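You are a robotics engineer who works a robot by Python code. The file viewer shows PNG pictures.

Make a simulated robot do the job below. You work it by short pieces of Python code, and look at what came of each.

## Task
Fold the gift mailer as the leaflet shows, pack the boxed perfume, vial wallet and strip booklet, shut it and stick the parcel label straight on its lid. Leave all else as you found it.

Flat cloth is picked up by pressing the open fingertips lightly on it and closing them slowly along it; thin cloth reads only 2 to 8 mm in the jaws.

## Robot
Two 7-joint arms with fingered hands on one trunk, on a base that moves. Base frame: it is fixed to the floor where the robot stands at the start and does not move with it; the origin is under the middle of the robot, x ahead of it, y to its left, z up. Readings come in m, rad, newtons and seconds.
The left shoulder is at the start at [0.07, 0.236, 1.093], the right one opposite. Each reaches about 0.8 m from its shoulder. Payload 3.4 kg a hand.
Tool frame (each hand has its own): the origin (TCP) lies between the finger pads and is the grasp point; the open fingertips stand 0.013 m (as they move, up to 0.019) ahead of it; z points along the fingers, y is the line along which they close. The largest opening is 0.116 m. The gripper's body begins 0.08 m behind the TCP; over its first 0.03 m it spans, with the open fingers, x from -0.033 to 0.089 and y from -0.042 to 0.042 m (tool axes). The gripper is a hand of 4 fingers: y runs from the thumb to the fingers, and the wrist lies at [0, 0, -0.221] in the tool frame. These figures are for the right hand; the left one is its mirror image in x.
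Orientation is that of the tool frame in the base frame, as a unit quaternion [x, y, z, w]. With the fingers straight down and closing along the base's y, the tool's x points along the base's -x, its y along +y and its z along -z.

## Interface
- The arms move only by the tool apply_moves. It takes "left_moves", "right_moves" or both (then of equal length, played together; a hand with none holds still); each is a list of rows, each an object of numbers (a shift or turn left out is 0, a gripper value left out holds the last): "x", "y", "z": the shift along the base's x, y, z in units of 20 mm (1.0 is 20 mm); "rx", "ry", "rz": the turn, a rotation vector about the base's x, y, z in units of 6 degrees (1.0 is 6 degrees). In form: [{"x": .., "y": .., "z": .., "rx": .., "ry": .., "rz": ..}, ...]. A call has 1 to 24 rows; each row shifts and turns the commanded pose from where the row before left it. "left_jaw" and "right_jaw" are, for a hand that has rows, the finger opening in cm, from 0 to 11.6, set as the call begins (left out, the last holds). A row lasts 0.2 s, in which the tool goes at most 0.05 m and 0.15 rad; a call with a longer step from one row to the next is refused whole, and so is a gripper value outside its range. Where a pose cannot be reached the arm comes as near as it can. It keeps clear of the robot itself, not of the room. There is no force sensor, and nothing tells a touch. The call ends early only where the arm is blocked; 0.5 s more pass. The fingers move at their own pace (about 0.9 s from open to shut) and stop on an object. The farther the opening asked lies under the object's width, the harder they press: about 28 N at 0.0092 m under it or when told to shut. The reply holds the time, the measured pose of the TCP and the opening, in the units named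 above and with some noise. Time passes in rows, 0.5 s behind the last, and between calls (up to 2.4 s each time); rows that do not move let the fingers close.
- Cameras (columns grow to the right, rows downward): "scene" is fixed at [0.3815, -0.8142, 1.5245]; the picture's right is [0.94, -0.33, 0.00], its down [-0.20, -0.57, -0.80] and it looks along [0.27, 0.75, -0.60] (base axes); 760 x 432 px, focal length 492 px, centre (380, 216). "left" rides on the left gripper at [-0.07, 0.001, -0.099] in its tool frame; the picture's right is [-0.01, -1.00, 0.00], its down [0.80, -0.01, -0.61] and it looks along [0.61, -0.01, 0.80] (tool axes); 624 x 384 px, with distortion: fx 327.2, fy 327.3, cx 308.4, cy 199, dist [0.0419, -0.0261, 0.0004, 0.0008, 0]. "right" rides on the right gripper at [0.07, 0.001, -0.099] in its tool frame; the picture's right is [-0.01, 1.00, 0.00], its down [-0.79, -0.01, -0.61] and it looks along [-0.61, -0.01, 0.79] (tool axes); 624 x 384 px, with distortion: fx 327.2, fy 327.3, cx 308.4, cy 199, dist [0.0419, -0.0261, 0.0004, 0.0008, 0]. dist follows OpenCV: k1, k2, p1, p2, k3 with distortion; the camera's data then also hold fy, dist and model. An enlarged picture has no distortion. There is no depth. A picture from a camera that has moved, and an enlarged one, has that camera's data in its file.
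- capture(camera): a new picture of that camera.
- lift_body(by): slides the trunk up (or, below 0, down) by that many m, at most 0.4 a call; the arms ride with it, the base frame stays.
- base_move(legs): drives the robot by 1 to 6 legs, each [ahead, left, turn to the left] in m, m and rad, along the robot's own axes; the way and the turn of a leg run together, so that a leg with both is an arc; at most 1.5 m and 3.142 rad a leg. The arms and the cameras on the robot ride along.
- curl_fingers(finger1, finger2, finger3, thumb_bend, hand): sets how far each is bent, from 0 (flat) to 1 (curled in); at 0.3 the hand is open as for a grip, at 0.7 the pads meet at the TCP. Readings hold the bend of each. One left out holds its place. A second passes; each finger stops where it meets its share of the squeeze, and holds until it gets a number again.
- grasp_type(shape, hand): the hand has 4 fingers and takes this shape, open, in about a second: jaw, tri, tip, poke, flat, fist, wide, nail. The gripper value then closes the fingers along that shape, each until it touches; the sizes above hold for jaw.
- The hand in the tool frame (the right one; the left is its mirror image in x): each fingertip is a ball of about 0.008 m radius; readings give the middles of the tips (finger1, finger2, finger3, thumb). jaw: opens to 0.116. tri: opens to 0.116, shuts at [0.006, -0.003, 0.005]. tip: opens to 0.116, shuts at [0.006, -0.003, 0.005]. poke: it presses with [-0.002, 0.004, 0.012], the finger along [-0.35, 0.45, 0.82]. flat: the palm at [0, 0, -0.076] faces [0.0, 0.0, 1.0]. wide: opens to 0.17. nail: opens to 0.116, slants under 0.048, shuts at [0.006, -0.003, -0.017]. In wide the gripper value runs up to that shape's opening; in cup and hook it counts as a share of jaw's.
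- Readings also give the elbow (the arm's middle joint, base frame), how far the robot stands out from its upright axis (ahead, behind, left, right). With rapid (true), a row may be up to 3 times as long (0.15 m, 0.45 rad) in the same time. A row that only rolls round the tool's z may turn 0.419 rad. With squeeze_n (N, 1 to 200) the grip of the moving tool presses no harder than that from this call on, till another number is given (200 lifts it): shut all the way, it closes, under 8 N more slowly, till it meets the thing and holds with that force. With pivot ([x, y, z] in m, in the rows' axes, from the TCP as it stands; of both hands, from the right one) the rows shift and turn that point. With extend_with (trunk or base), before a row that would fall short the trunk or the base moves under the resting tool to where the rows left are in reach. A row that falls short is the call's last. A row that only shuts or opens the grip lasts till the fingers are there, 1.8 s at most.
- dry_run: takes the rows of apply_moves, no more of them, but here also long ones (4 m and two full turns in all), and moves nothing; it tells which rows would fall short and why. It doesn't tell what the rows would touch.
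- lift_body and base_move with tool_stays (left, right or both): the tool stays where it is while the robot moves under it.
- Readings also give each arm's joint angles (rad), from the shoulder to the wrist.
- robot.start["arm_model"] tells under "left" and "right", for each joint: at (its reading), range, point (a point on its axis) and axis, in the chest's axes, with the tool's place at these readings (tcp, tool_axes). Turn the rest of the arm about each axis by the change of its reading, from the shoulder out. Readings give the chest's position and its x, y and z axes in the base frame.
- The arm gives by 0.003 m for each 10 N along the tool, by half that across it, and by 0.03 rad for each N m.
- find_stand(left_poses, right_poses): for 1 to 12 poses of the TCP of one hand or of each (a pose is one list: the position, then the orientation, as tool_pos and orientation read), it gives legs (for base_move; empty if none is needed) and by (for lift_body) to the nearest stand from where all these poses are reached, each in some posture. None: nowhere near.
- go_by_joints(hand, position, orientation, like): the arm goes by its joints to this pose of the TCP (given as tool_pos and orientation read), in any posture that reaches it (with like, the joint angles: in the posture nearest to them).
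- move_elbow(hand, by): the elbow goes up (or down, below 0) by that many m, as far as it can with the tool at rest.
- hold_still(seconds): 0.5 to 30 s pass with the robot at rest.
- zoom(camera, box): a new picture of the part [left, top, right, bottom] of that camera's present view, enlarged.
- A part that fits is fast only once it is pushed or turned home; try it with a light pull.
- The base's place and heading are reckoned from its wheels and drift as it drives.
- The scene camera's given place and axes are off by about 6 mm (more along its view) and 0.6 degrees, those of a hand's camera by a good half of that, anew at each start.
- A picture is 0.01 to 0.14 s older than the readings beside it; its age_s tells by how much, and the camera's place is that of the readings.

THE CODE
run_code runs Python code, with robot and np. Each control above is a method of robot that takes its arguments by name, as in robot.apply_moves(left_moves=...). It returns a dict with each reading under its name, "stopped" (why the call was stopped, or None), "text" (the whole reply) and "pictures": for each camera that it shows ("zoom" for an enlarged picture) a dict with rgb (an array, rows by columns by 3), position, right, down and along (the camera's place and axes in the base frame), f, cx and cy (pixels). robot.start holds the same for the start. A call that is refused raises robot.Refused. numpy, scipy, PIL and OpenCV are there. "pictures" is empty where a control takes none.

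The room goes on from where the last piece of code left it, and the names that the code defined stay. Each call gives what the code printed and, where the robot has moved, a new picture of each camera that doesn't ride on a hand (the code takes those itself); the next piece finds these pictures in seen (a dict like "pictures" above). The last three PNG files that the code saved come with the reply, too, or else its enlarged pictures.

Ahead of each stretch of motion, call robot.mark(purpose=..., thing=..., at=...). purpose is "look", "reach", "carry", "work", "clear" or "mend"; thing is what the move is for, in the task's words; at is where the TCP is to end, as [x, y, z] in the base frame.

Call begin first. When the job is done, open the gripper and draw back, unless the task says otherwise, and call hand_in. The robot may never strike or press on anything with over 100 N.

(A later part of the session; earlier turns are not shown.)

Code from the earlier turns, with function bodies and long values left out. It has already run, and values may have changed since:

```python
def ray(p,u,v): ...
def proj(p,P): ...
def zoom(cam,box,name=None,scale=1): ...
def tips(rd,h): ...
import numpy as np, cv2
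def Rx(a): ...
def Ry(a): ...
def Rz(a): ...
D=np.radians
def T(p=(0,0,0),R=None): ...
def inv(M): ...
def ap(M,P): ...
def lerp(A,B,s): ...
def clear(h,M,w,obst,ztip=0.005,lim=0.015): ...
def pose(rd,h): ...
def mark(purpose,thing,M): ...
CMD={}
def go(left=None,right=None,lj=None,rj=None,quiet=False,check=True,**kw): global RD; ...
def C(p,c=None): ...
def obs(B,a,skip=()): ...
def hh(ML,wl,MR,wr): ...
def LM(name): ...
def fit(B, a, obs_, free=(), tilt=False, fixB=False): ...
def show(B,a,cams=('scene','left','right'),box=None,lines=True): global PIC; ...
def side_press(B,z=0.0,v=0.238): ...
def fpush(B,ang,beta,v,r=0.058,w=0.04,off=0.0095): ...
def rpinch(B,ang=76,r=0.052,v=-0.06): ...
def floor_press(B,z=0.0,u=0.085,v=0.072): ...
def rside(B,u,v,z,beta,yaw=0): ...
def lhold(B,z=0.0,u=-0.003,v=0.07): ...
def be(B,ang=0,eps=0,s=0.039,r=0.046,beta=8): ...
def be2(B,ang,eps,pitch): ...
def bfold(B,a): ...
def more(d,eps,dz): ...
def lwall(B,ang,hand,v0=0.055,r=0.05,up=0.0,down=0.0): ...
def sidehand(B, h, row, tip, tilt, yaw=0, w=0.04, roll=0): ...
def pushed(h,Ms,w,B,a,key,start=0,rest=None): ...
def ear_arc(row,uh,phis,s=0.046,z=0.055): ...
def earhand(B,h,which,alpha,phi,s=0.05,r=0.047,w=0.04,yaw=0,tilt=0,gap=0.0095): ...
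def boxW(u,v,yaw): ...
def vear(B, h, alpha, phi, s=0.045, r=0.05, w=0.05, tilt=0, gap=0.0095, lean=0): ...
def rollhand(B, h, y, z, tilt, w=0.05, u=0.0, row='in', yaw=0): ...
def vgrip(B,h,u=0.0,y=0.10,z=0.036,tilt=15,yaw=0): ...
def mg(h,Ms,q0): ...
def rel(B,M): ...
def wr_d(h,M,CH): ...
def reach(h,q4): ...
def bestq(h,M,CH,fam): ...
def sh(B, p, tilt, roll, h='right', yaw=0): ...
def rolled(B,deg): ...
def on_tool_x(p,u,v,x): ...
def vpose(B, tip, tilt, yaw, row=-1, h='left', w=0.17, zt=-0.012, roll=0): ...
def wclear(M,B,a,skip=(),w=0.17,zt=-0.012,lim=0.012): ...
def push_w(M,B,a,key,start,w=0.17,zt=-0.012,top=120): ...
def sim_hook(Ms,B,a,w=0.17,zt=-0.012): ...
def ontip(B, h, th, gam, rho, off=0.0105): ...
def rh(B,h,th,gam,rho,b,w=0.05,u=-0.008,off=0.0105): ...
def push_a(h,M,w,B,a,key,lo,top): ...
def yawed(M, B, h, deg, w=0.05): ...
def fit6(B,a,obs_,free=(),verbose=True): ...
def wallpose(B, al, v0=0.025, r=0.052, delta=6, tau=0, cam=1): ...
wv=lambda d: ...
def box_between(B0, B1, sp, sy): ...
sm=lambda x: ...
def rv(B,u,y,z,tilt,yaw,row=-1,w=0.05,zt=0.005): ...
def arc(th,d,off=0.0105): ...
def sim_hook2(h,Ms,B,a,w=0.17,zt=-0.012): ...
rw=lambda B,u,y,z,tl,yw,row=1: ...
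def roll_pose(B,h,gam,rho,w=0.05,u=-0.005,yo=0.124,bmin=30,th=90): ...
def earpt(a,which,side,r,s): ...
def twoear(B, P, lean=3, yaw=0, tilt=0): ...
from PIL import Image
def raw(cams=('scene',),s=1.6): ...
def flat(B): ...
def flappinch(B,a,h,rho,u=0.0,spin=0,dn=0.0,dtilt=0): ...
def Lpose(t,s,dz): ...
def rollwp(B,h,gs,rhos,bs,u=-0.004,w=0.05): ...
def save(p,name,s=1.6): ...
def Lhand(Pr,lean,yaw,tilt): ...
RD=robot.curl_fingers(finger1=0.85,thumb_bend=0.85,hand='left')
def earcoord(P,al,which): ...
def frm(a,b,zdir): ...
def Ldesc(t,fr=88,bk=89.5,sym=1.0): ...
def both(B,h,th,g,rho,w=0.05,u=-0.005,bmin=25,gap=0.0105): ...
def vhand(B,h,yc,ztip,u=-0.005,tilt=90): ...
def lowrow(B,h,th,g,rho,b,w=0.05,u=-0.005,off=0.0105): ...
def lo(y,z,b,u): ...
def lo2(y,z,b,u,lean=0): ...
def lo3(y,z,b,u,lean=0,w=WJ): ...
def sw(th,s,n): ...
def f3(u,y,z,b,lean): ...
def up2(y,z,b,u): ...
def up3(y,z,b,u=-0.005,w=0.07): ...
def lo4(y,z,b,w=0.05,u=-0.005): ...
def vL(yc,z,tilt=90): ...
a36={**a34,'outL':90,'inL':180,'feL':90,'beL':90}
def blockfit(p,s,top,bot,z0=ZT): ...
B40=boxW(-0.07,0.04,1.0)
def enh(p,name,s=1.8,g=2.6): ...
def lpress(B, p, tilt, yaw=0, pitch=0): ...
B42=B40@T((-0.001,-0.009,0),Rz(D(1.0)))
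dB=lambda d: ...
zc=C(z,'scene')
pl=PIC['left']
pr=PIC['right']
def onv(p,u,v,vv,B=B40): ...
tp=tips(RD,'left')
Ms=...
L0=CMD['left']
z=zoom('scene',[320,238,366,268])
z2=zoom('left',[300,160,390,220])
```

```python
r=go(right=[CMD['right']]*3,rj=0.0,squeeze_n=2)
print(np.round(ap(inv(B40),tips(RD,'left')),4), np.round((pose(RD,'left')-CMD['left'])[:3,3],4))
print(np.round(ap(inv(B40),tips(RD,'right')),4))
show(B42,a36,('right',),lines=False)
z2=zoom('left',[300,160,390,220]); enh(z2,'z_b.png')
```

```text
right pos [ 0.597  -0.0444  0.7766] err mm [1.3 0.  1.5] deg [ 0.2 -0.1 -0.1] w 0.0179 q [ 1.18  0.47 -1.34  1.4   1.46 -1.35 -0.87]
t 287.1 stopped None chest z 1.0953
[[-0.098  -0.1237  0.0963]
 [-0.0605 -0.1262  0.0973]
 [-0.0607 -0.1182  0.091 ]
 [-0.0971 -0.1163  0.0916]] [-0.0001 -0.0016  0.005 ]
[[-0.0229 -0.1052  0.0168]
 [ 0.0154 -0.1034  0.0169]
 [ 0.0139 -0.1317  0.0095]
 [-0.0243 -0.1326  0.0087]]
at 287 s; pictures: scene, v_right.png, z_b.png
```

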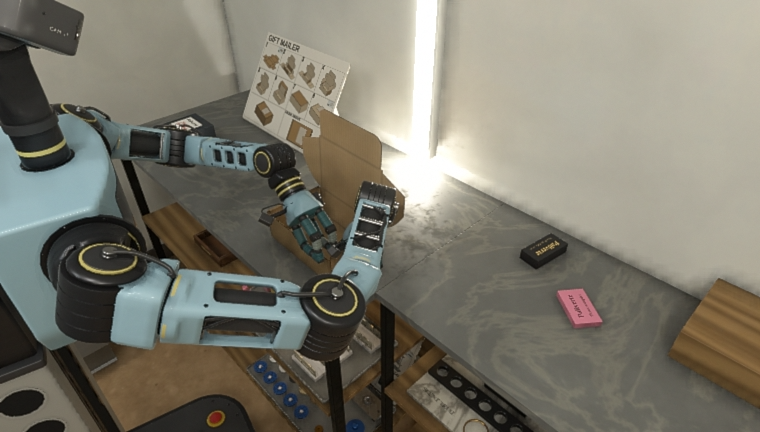

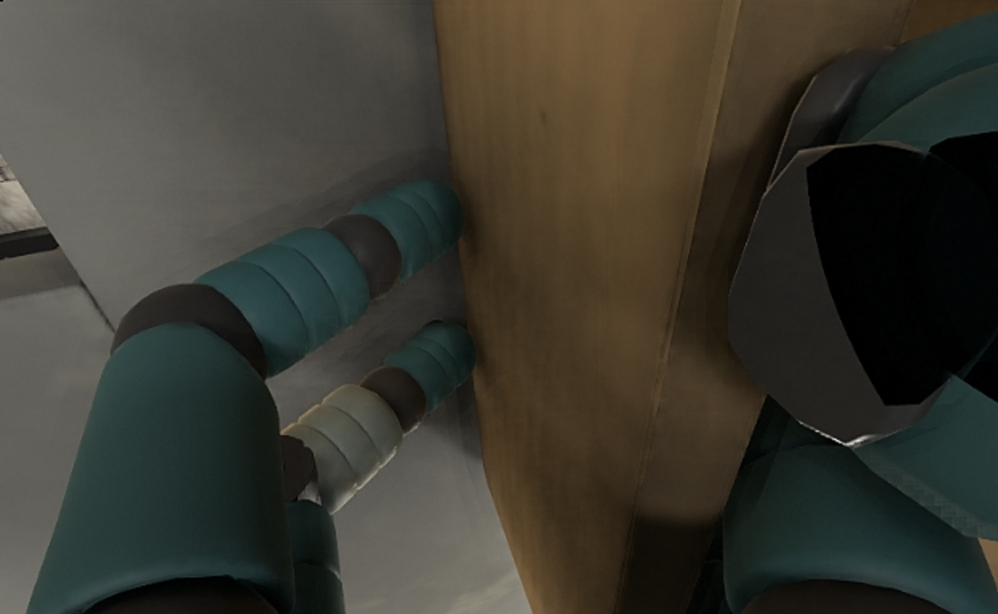

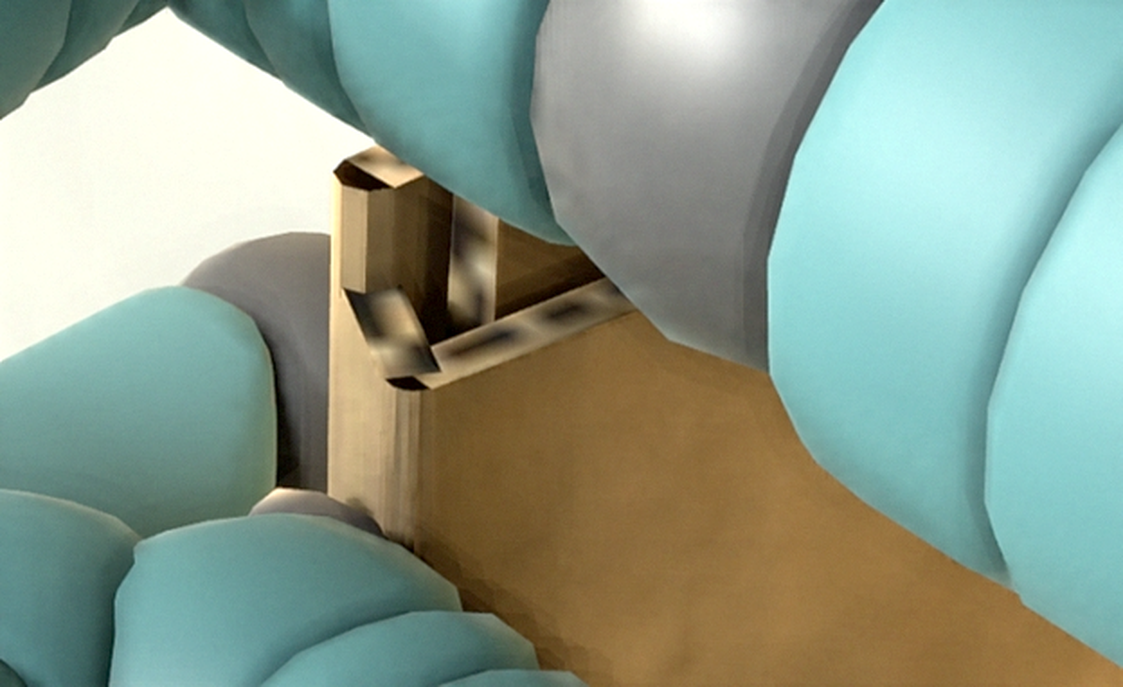

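```python
z2c=C(z2,'left')
def onu(p,u,v,uu,B=B40):
    o,d=ray(p,u,v); o=ap(inv(B),o); d=B[:3,:3].T@d; return o+d*(uu-o[0])/d[0]
pts={'sp_outer_top':(344,289),'sp_outer_bot':(399,287),'sp_inner_top':(388,378),'sp_inner_bot':(437,371),'in_a':(432,388),'in_b':(638,309),'in_c':(428,348),'in_d':(605,278),'out_a':(335,172),'out_b':(390,188),'out_c':(424,174),'out_d':(378,147)}
for k,(u,v) in pts.items(): print(k,np.round(onu(z2c,u/1.8,v/1.8,-0.0765 if k.startswith('out') else -0.0725),4))
for k,(u,v) in {'ear':(475,300),'ear2':(475,220)}.items():
    print(k,[np.round(onv(z2c,u/1.8,v/1.8,vv),4) for vv in (-0.118,-0.12,-0.122)])
z3=zoom('left',[310,160,450,260]); enh(z3,'z_b.png')
```

```text
sp_outer_top [-0.0725 -0.1246  0.0815]
sp_outer_bot [-0.0725 -0.1234  0.0799]
sp_inner_top [-0.0725 -0.1195  0.0841]
sp_inner_bot [-0.0725 -0.1187  0.0825]
in_a [-0.0725 -0.1181  0.0834]
in_b [-0.0725 -0.117   0.0744]
in_c [-0.0725 -0.12    0.0818]
in_d [-0.0725 -0.1192  0.0739]
out_a [-0.0765 -0.1259  0.0809]
out_b [-0.0765 -0.1239  0.0802]
out_c [-0.0765 -0.1238  0.0786]
out_d [-0.0765 -0.1262  0.0786]
ear [array([-0.0754, -0.118 ,  0.0817]), array([-0.0735, -0.12  ,  0.0796]), array([-0.0716, -0.122 ,  0.0775])]
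ear2 [array([-0.0787, -0.118 ,  0.082 ]), array([-0.0769, -0.12  ,  0.0799]), array([-0.0751, -0.122 ,  0.0778])]
at 287 s; pictures: z_b.png
```

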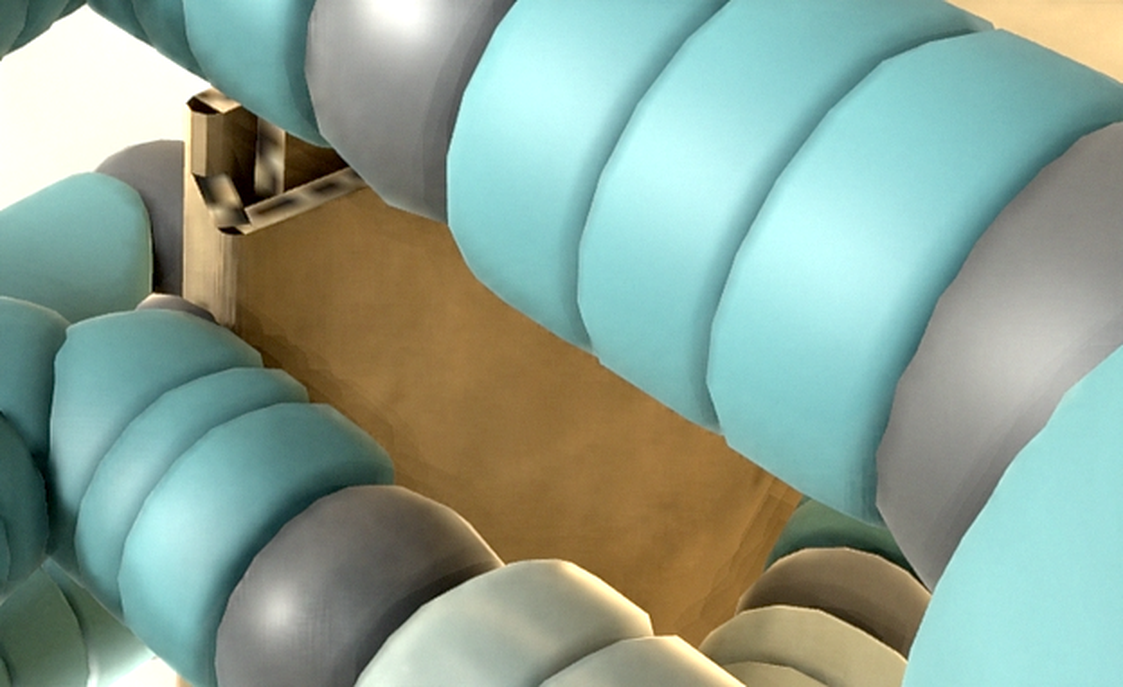

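```python
L0=CMD['left']
r=go(left=[dB((0,0.001,-0.0035))@L0])
print(np.round(ap(inv(B40),tips(RD,'left')),4))
print(np.round(ap(inv(B40),tips(RD,'right')),4))
z2=zoom('left',[300,160,390,220]); enh(z2,'z_a.png')
show(B42,a36,('right',),lines=False)
```

```text
left pos [ 0.526  -0.0698  0.8502] err mm [-1.1 -1.   2.2] deg [-0.6 -0.5 -0. ] w 0.0 q [ 0.86  0.6  -1.1   1.92  1.32 -0.95 -0.35]
t 287.9 stopped None chest z 1.0951
[[-0.0987 -0.1218  0.09  ]
 [-0.0617 -0.127   0.0914]
 [-0.0614 -0.1191  0.09  ]
 [-0.0979 -0.1144  0.0853]]
[[-0.0235 -0.1066  0.0175]
 [ 0.015  -0.1052  0.0175]
 [ 0.015  -0.1314  0.0091]
 [-0.0243 -0.133   0.0088]]
at 288 s; pictures: scene, z_a.png, v_right.png
```

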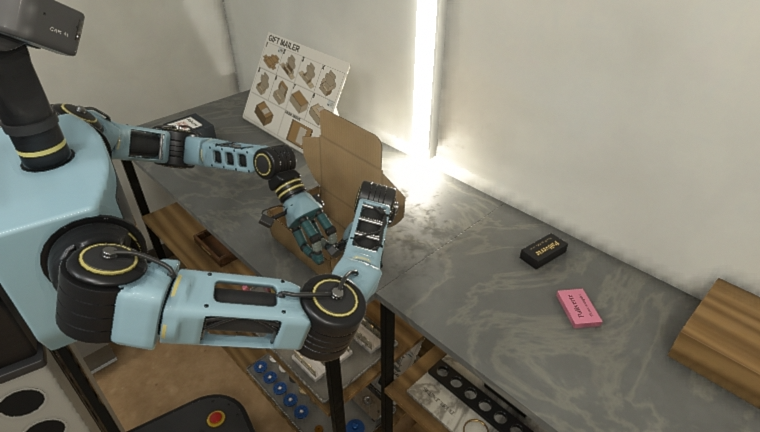

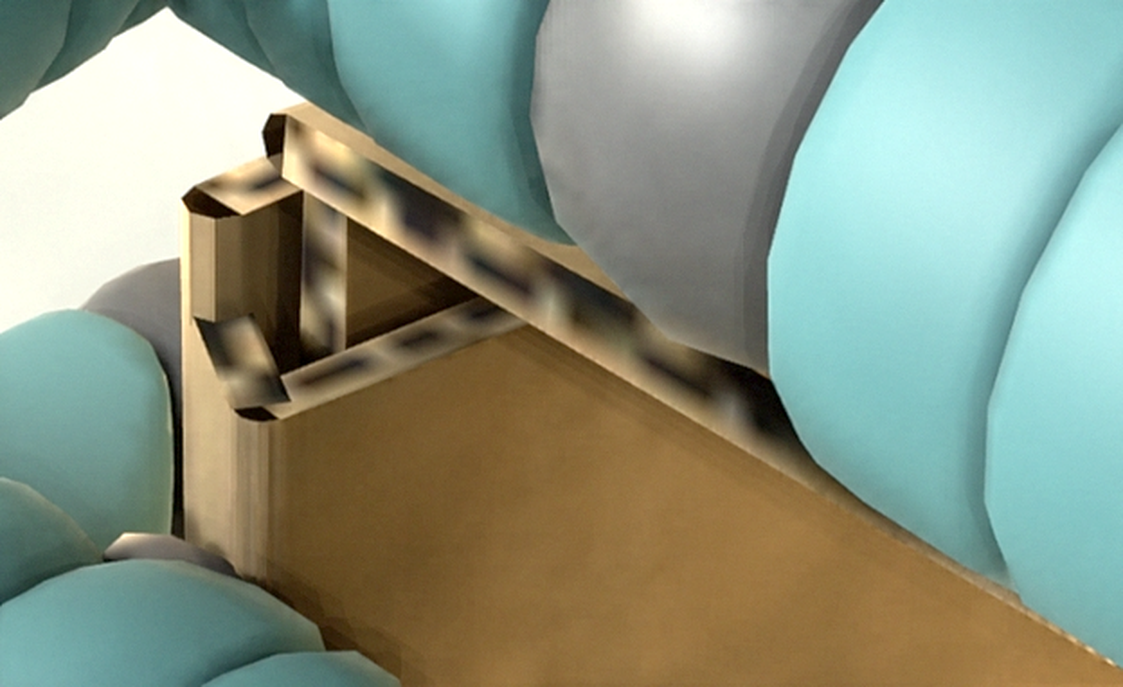

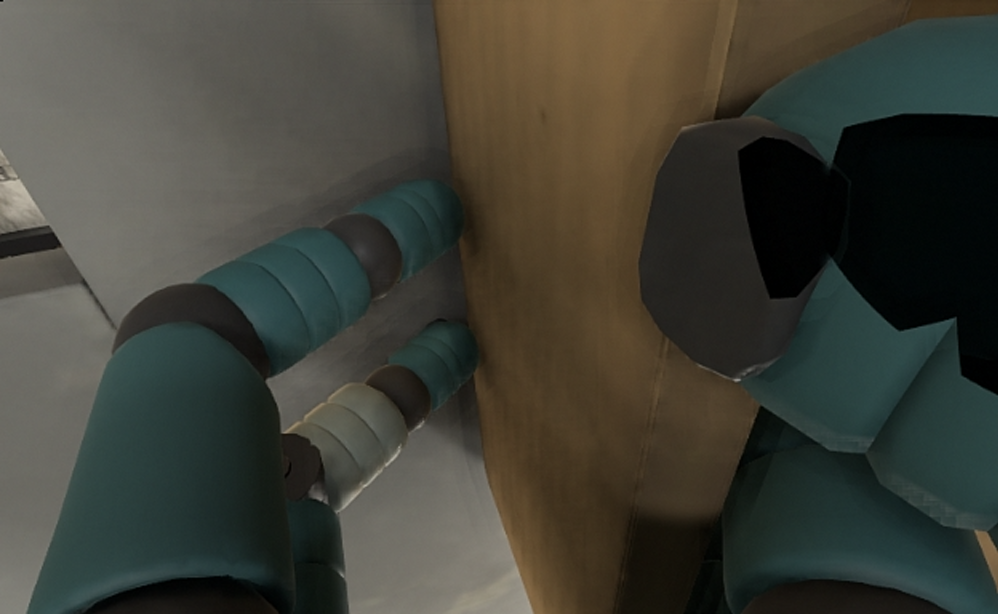

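```python
L1=dB((0,0.002,-0.0015))@CMD['left']
r=go(left=[L1]*3,right=[CMD['right']]*3,rj=0.0,quiet=True) if False else None
r=go(left=[L1],quiet=True)
r=go(right=[CMD['right']]*3,rj=0.0,squeeze_n=5)
print(np.round(ap(inv(B40),tips(RD,'left')),4), np.round((pose(RD,'left')-CMD['left'])[:3,3],4))
print(np.round(ap(inv(B40),tips(RD,'right')),4))
z2=zoom('left',[285,160,375,220]); enh(z2,'z_a.png')
```

```text
right pos [ 0.5974 -0.0446  0.7761] err mm [ 1.7 -0.2  1. ] deg [ 0.  -0.3 -0.1] w 0.0164 q [ 1.18  0.47 -1.34  1.4   1.46 -1.35 -0.87]
t 289.5 stopped None chest z 1.0949
[[-0.0984 -0.1213  0.0897]
 [-0.0614 -0.1265  0.0911]
 [-0.0602 -0.1193  0.0912]
 [-0.0975 -0.1139  0.085 ]] [-0.0002 -0.0023  0.0034]
[[-0.0225 -0.1091  0.0161]
 [ 0.015  -0.1074  0.0154]
 [ 0.0152 -0.1292  0.008 ]
 [-0.0237 -0.1319  0.0085]]
at 290 s; pictures: scene, z_a.png
```

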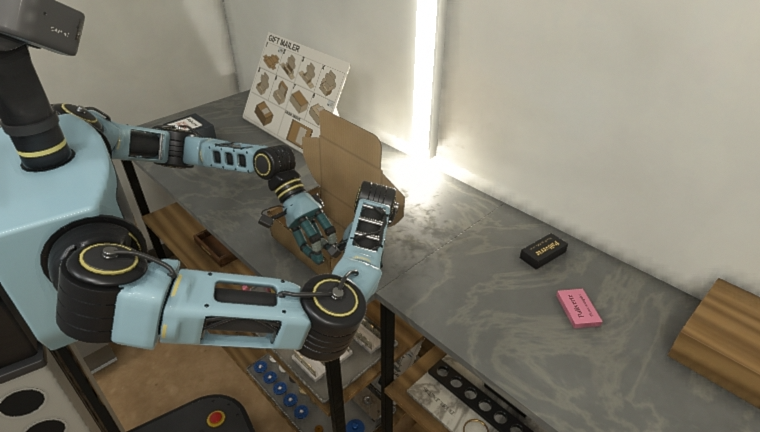

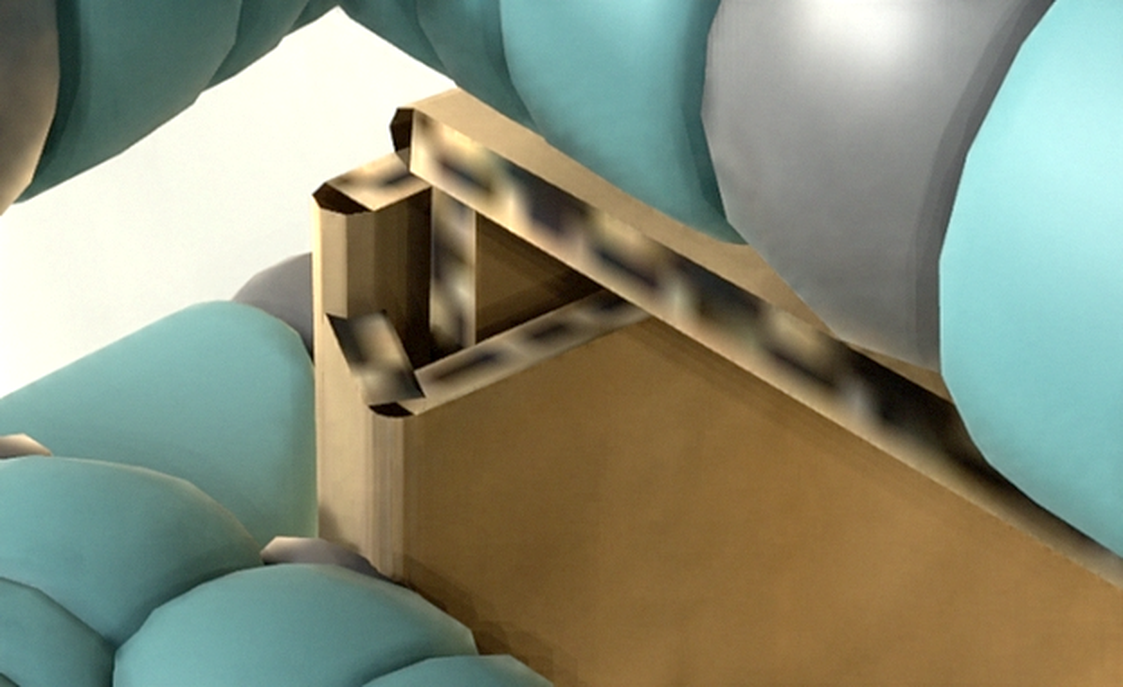

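```python
names=[k for k,v in list(globals().items()) if isinstance(v,dict) and 'rgb' in v]
print(names)
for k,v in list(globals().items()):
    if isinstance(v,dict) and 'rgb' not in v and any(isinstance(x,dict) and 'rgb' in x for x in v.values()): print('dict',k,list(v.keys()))
import glob,os
print(sorted([(round(os.path.getmtime(f)%100000),f) for f in glob.glob('*.png')]))
zl=zoom('scene',[264,203,280,215]); enh(zl,'z_b.png')
```

```text
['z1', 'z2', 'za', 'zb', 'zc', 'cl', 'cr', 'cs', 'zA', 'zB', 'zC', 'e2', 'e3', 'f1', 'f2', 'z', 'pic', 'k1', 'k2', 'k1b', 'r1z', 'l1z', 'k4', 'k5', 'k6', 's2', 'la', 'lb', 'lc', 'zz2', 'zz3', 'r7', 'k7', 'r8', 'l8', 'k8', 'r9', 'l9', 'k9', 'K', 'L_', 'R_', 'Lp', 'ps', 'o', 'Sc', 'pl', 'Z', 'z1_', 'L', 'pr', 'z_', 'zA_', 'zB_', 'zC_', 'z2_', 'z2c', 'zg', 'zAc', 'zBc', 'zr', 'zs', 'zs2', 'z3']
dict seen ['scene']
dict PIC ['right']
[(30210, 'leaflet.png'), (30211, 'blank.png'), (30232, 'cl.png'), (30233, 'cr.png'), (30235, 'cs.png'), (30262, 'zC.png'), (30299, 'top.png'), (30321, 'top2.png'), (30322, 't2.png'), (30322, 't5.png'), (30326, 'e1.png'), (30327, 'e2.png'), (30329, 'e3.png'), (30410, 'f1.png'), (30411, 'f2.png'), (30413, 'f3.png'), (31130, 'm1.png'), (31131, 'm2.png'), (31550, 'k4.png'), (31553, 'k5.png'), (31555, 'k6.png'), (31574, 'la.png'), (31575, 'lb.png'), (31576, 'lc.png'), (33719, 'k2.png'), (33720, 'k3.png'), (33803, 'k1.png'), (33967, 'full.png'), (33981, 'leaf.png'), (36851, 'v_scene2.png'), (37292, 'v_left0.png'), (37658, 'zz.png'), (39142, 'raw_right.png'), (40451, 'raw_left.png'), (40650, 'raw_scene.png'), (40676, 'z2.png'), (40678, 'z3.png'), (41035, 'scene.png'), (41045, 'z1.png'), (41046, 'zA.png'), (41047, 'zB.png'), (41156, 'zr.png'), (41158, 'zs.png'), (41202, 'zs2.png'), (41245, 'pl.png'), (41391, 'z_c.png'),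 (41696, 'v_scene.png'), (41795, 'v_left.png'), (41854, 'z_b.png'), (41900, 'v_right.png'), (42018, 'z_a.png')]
at 290 s; pictures: z_b.png
```

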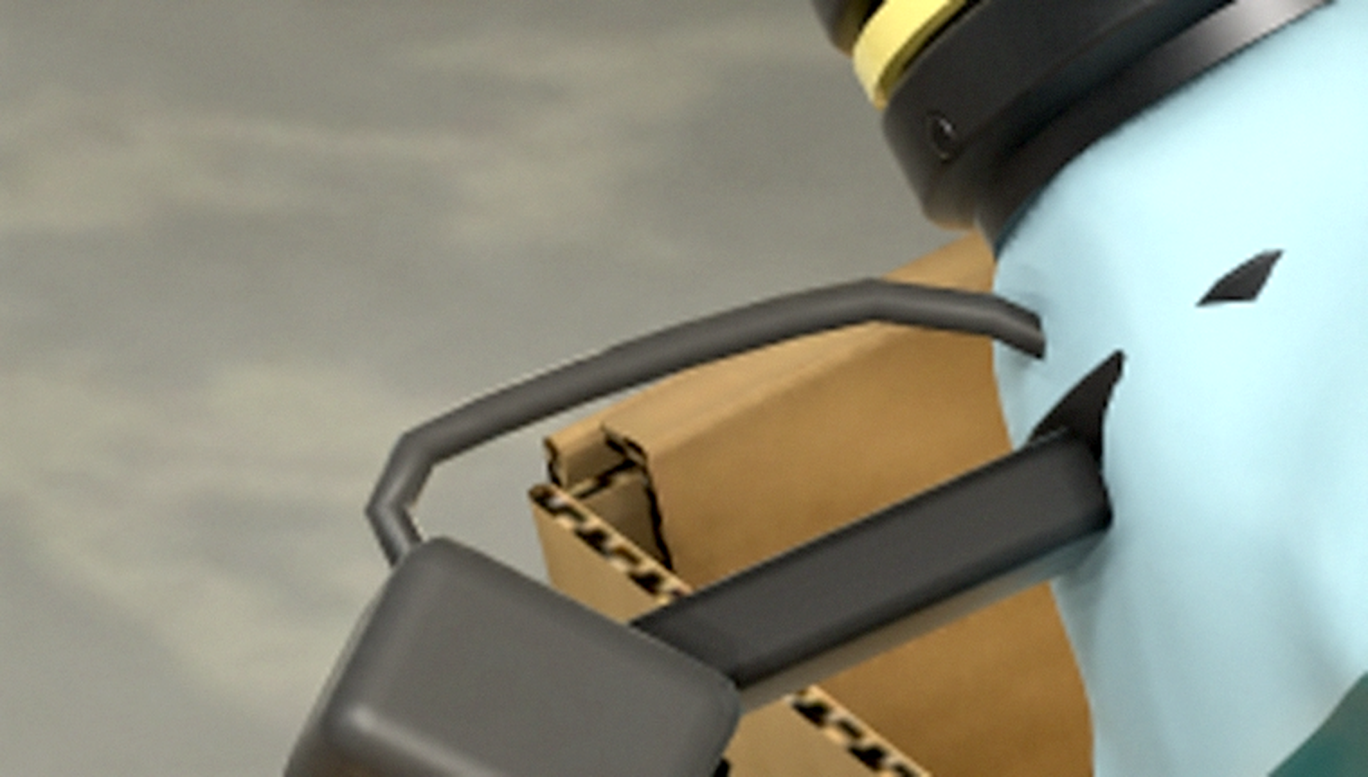

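```python
def sheet(ns,name):
    ims=[]
    for n in ns:
        im=Image.fromarray(globals()[n]['rgb']).resize((456,270)); 
        from PIL import ImageDraw
        ImageDraw.Draw(im).text((4,4),n,fill=(255,0,0)); ims.append(im)
    S=Image.new('RGB',(456*3,270*((len(ims)+2)//3)))
    for i,im in enumerate(ims): S.paste(im,(456*(i%3),270*(i//3)))
    S.save(name)
sheet(['za','zb','cl','cr','zC','e2','e3','f1','f2','pic','k1','k2'],'s1.png')
sheet(['k1b','r1z','l1z','k4','k5','k6','s2','la','lb','lc','zz2','zz3'],'s2.png')
sheet(['r7','k7','r8','l8','k8','r9','l9','k9','Z','z1_','zA_','zB_','zC_','z2_','z_'],'s3.png')
```

```text
at 290 s; pictures: s1.png, s2.png, s3.png
```

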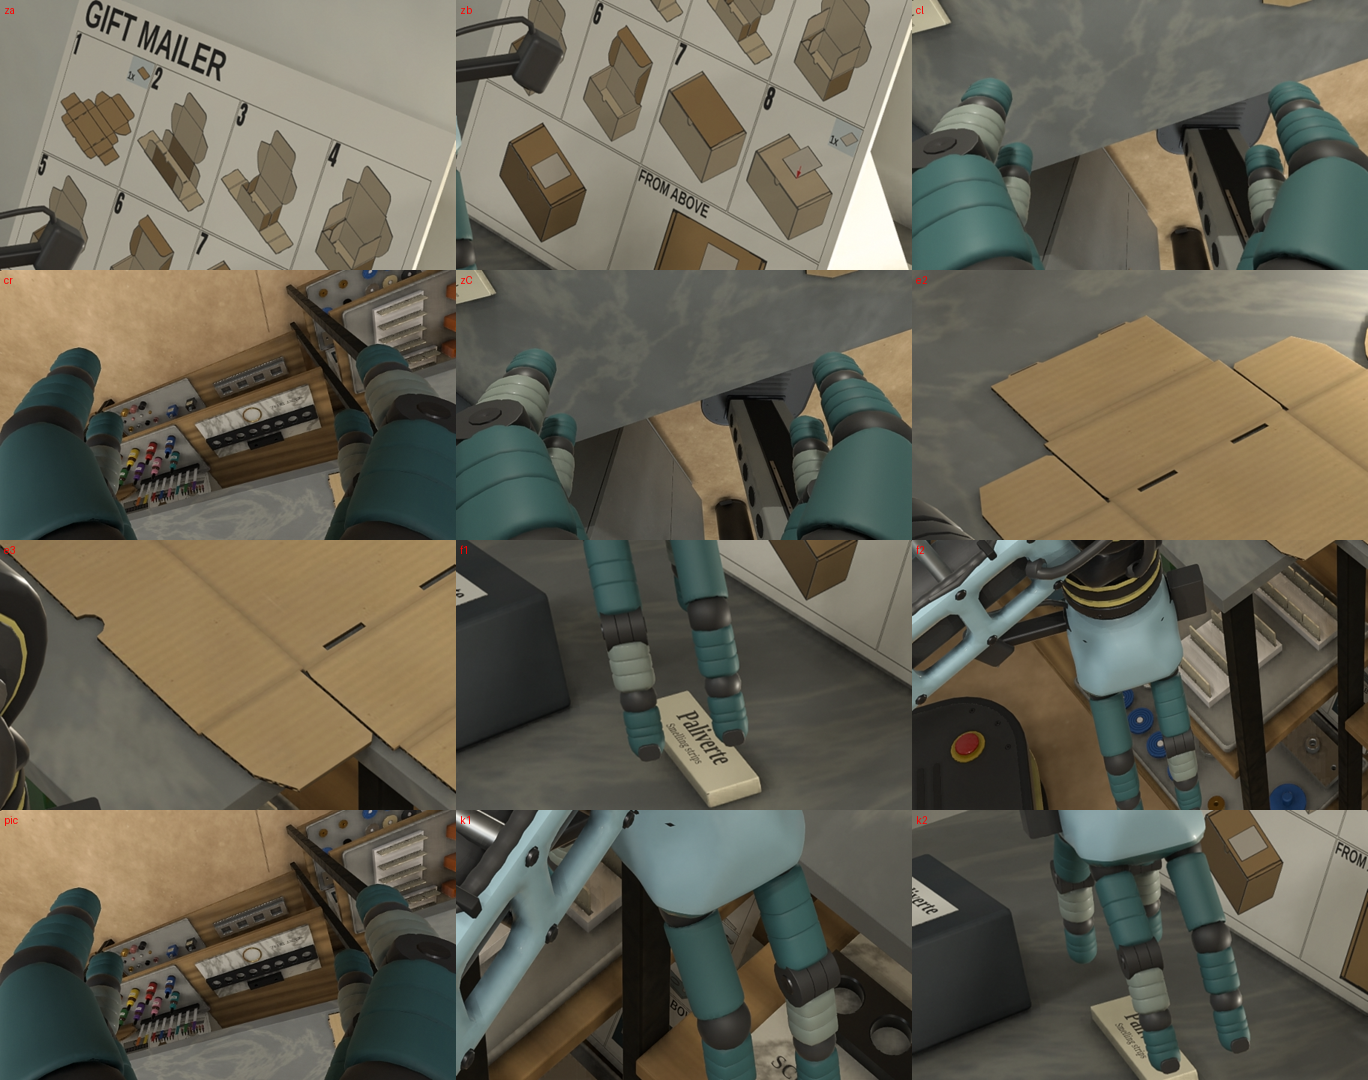

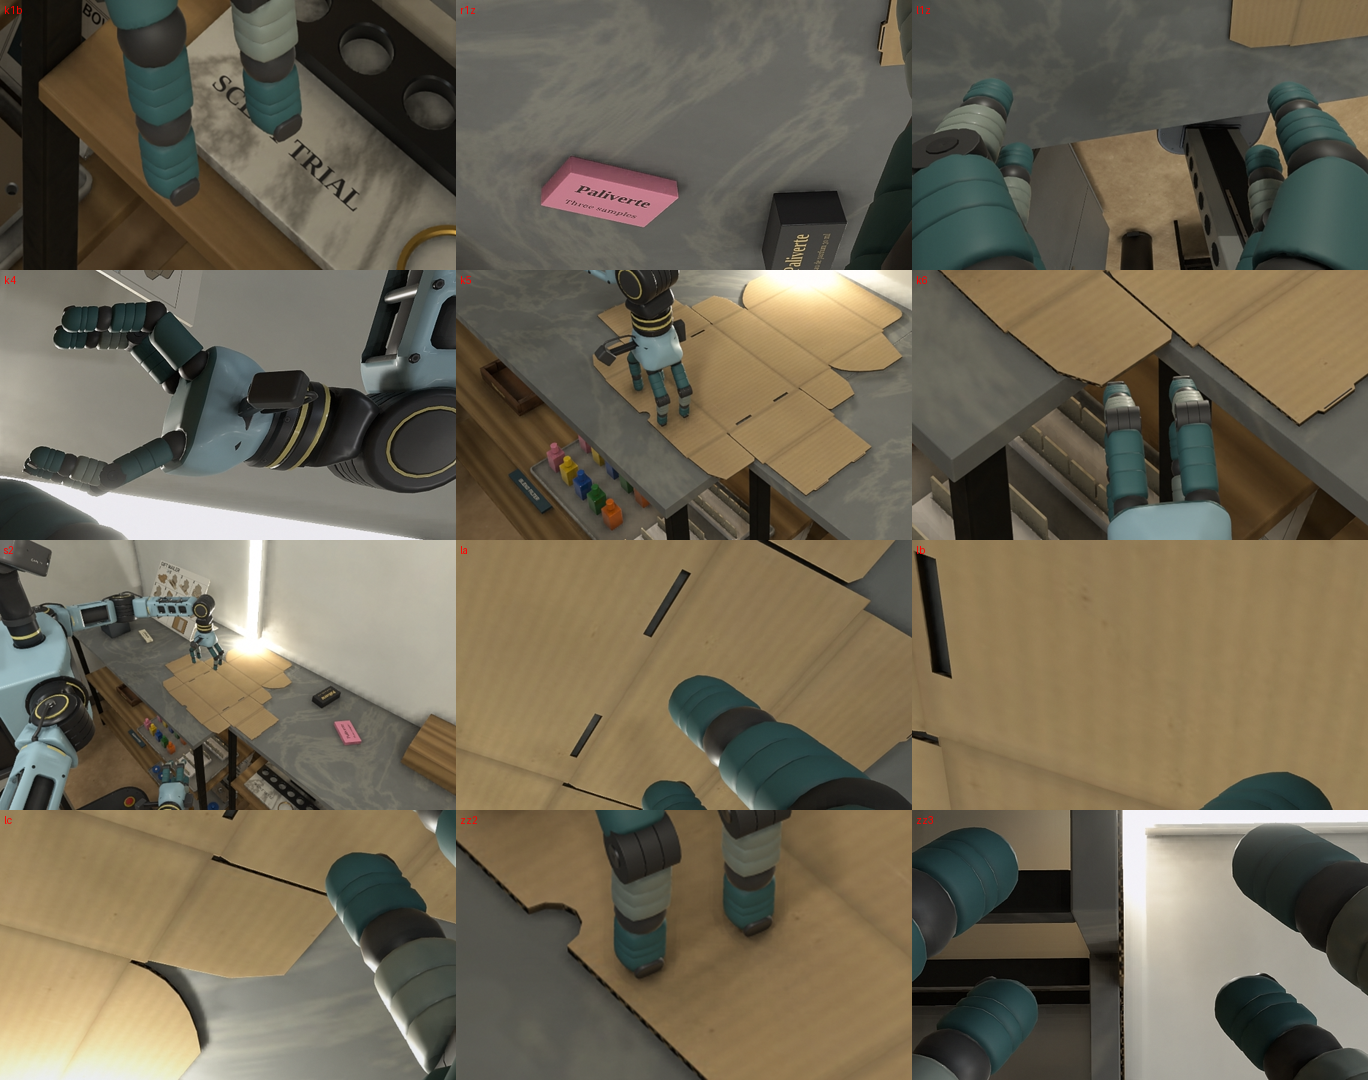

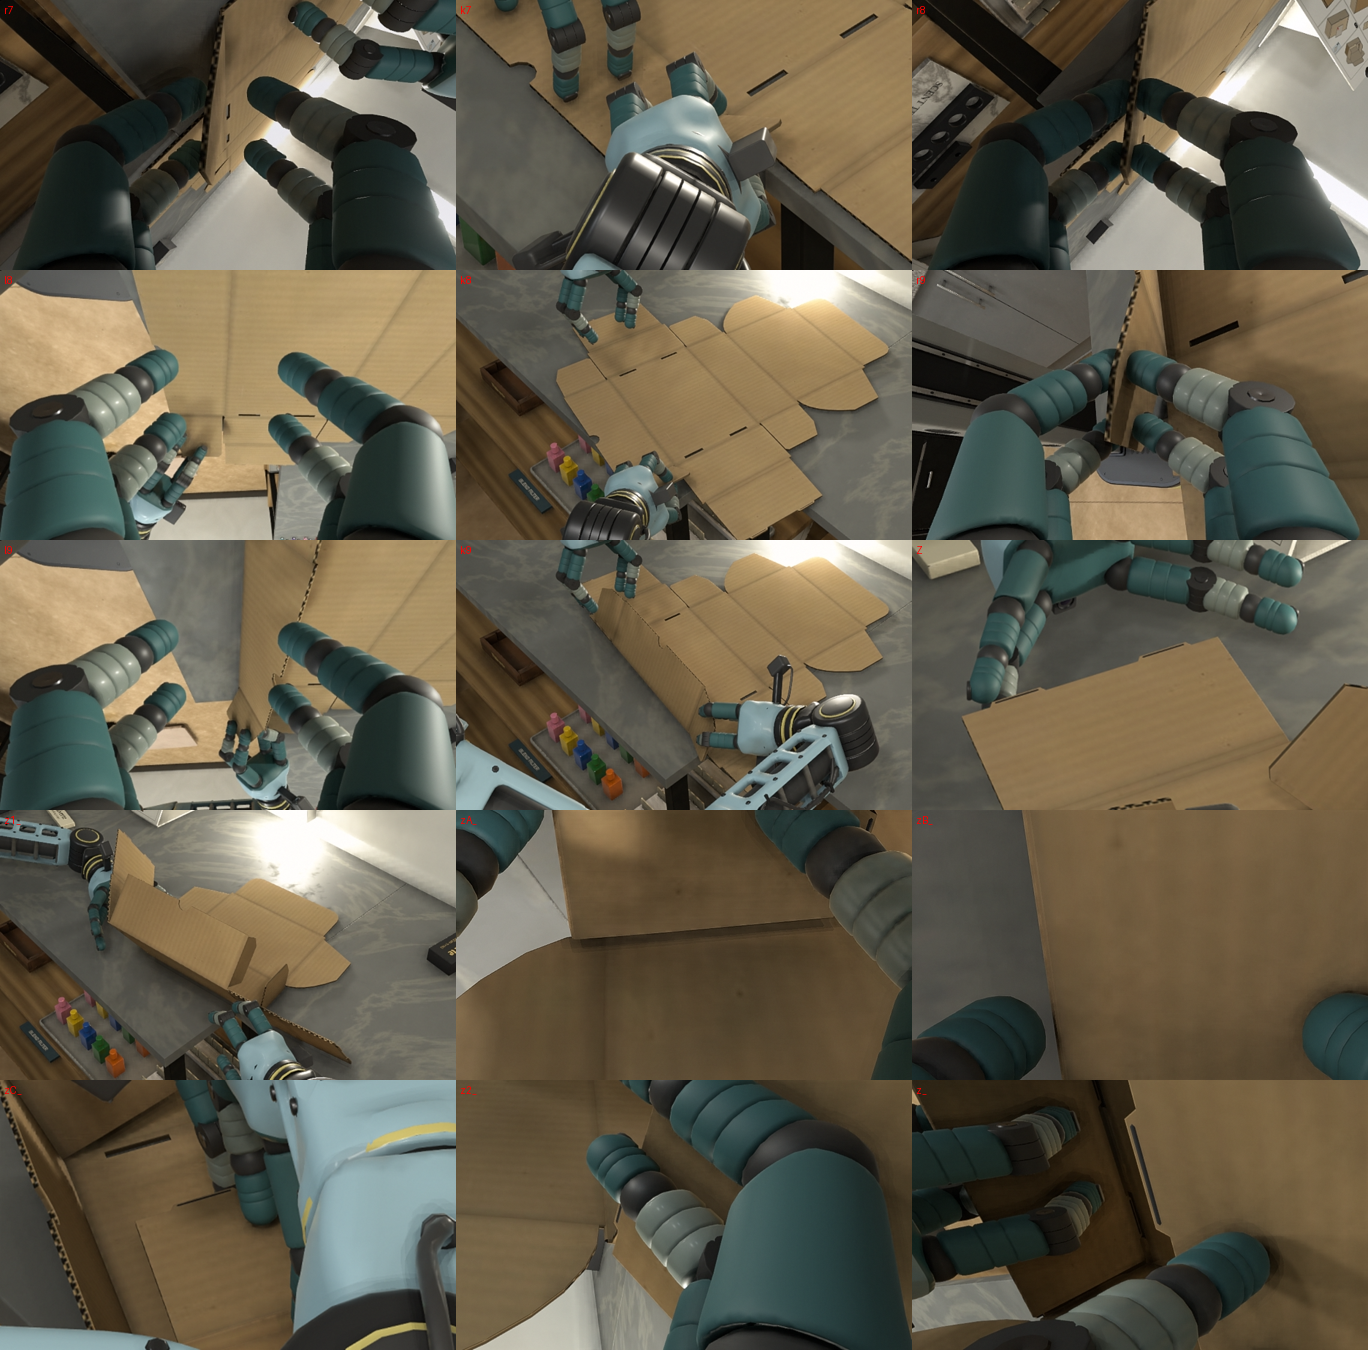

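```python
R0=CMD['right']; Rt=dB((0,-0.002,0.011))@R0
print(hh(pose(RD,'left'),0.0,Rt,0.04))
mark('mend','gift mailer',Rt)
r=go(right=[lerp(R0,Rt,0.4),Rt],rj=0.0,squeeze_n=1,quiet=True)
r=go(right=[Rt,Rt],rj=0.038)
print(np.round(ap(inv(B40),tips(RD,'left')),4), np.round((pose(RD,'left')-CMD['left'])[:3,3],4))
print(np.round(ap(inv(B40),tips(RD,'right')),4))
z2=zoom('left',[285,160,375,220]); enh(z2,'z_a.png')
show(B42,a36,('right','left'),lines=False)
```

```text
(11, 'f+1+1_1', 'body')
right pos [ 0.5991 -0.0457  0.7872] err mm [2.6 0.6 1.1] deg [ 0.2 -0.1  0. ] w 0.0389 q [ 1.19  0.48 -1.33  1.41  1.47 -1.37 -0.87]
t 293.1 stopped None chest z 1.0949
[[-0.0981 -0.1199  0.0891]
 [-0.0611 -0.1251  0.0905]
 [-0.0599 -0.1179  0.0906]
 [-0.0973 -0.1125  0.0844]] [-0.0005 -0.0009  0.0028]
[[-0.0216 -0.0938  0.0308]
 [ 0.0168 -0.093   0.0303]
 [ 0.016  -0.1456  0.0146]
 [-0.0222 -0.1448  0.0142]]
at 293 s; pictures: scene, z_a.png, v_right.png, v_left.png
```

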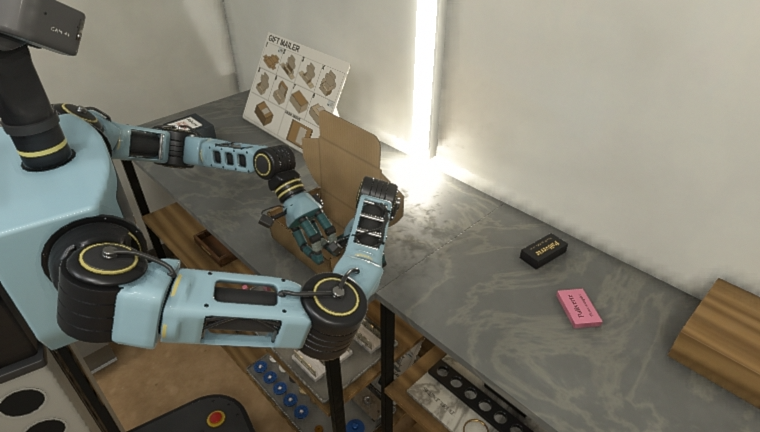

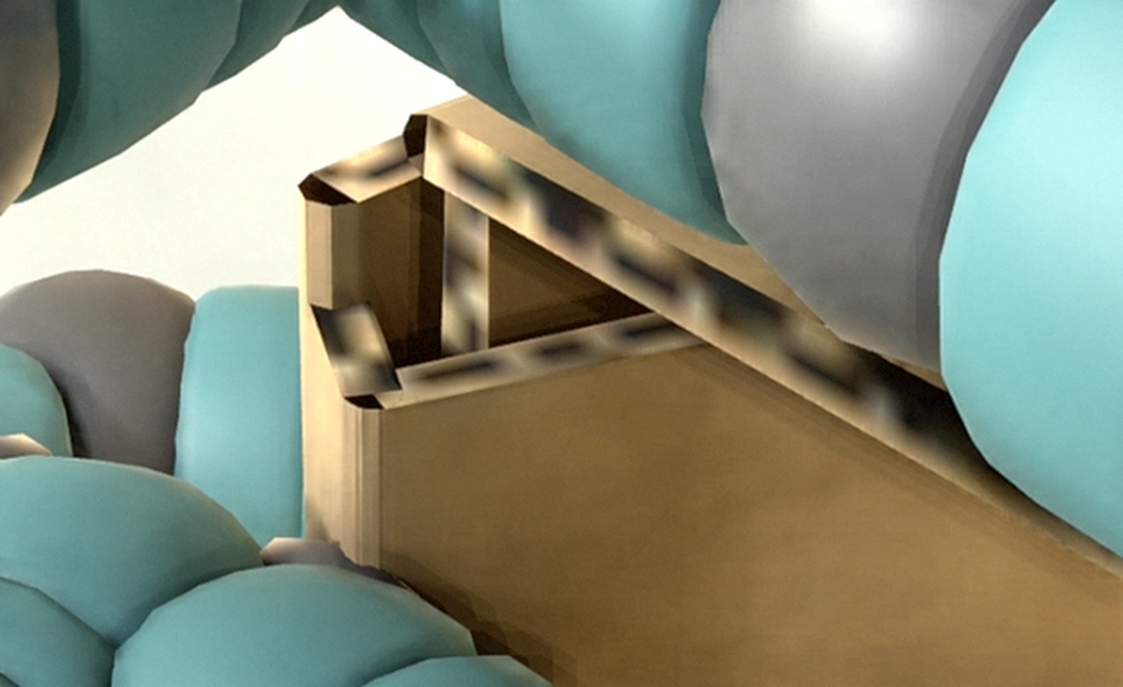

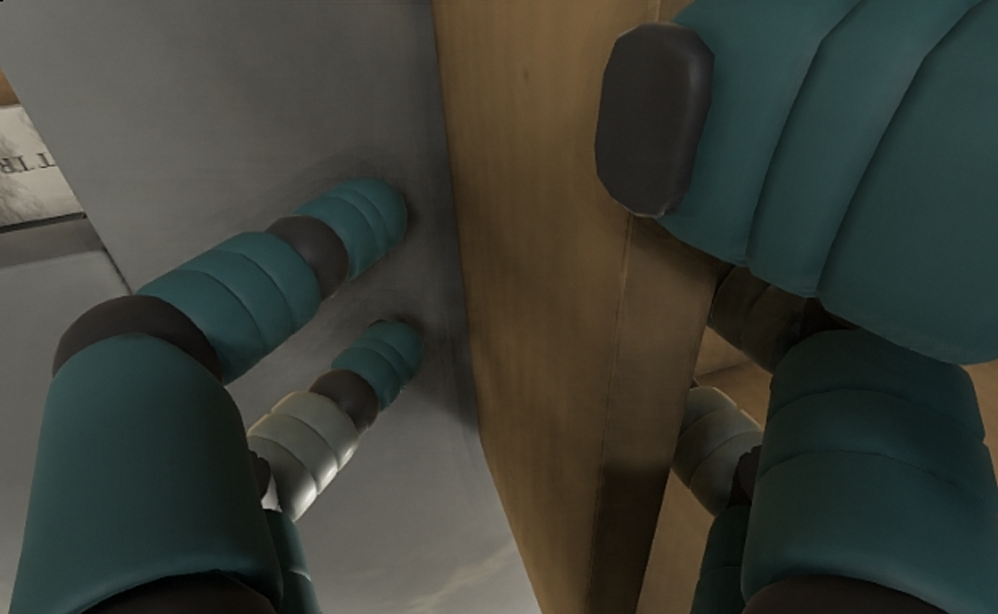

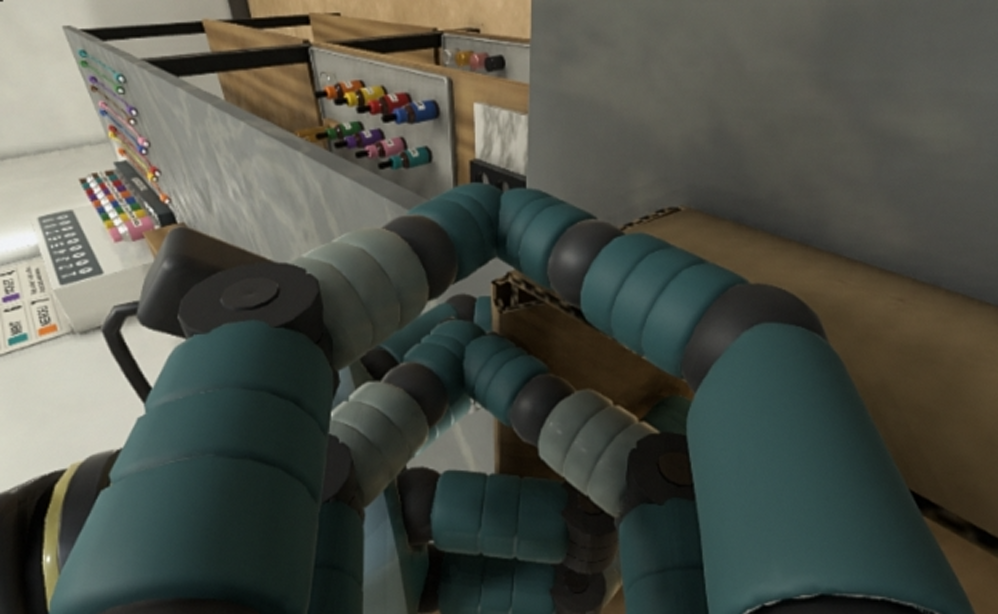

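```python
def lpress2(B,p,tilt,w,yaw=0,pitch=2):
    R=Rz(D(yaw))@Rx(D(-tilt))@Ry(D(pitch))@np.diag([1,-1,-1.])
    cands=[np.array([0.019,s*(0.008+w/2),0.004]) for s in (1,-1)]
    c=max(cands,key=lambda c:(R@c)[2])
    return B@T(np.array(p)-R@c,R)
RM=pose(RD,'right')
for tilt in (40,44,49):
  for w in (0.012,0.016):
    M=lpress2(B40,(-0.0605,-0.1180,0.0925),tilt,w); M2=T((0,0,-0.004))@M
    print(tilt,w,np.round((inv(B40)@M)[:3,3],4),hh(M,w,RM,0.039),hh(M2,w,RM,0.039),[x for x in clear('left',M2,w,obs(B42,a36),lim=0.012)])
print(np.round((inv(B40)@pose(RD,'left'))[:3,3],4))
```

```text
40 0.012 [-0.0793 -0.1043  0.0871] (14, 'f+1+1_1', 'body') (14, 'f+1+1_1', 'body') [('front', 'f-1-1_0', 7), ('feR', 'f+1+1_2', 4), ('outR', 'f+1+1_2', 1), ('spR', 'f+1+1_2', -1), ('inR', 'f+1+1_2', 0)]
40 0.016 [-0.0793 -0.1027  0.0858] (14, 'f+1+1_1', 'body') (14, 'f+1+1_1', 'body') [('front', 'f-1-1_0', 6), ('feR', 'f+1+1_2', 4), ('outR', 'f+1+1_2', 1), ('spR', 'f+1+1_2', -1), ('inR', 'f+1+1_2', 0)]
44 0.012 [-0.0793 -0.1047  0.0861] (14, 'f+1+1_1', 'body') (14, 'f+1+1_1', 'body') [('front', 'f-1-1_0', 6), ('feR', 'f+1+1_2', 4), ('outR', 'f+1+1_2', 1), ('spR', 'f+1+1_2', -1), ('inR', 'f+1+1_2', 0)]
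44 0.016 [-0.0793 -0.1033  0.0847] (14, 'f+1+1_1', 'body') (14, 'f+1+1_1', 'body') [('front', 'f-1-1_0', 5), ('feR', 'f+1+1_2', 4), ('outR', 'f+1+1_2', 1), ('spR', 'f+1+1_2', -1), ('inR', 'f+1+1_2', 0)]
49 0.012 [-0.0793 -0.1053  0.085 ] (15, 'f+1+1_1', 'body') (15, 'f+1+1_1', 'body') [('front', 'f-1-1_0', 5), ('feR', 'f+1+1_2', 4), ('outR', 'f+1+1_2', 1), ('spR', 'f+1+1_2', -1), ('inR', 'f+1+1_2', 0)]
49 0.016 [-0.0793 -0.104   0.0835] (15, 'f+1+1_1', 'body') (15, 'f+1+1_1', 'body') [('front', 'f-1-1_0', 5), ('feR', 'f+1+1_2', 4), ('outR', 'f+1+1_2', 1), ('spR', 'f+1+1_2', -1), ('inR', 'f+1+1_2', 0)]
[-0.0792 -0.1137  0.0888]
at 293 s; pictures: none, as the robot has not moved
```

```python
L0=CMD['left']; Rt=CMD['right']
off=pose(RD,'left')[:3,3]-L0[:3,3]
La=dB((0,0.009,0.008))@L0
mark('mend','gift mailer',La)
r=go(left=[L0,L0,lerp(L0,La,0.5),La],right=[Rt]*4,lj=0.0,rj=0.0,squeeze_n=5,quiet=True)
z2=zoom('left',[270,150,390,230]); enh(z2,'z_b.png')
print(np.round(ap(inv(B40),tips(RD,'left')),4), np.round((pose(RD,'left')-CMD['left'])[:3,3],4))
print(np.round(ap(inv(B40),tips(RD,'right')),4))
show(B42,a36,('right',),lines=False)
```

```text
[[-0.098  -0.1101  0.0948]
 [-0.0598 -0.1153  0.0969]
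 [-0.0607 -0.1075  0.092 ]
 [-0.0968 -0.1013  0.0873]] [-0.0008 -0.0001  0.0004]
[[-0.0224 -0.1037  0.0293]
 [ 0.0159 -0.1009  0.0288]
 [ 0.015  -0.1241  0.0219]
 [-0.0226 -0.1243  0.0215]]
at 295 s; pictures: scene, z_b.png, v_right.png
```

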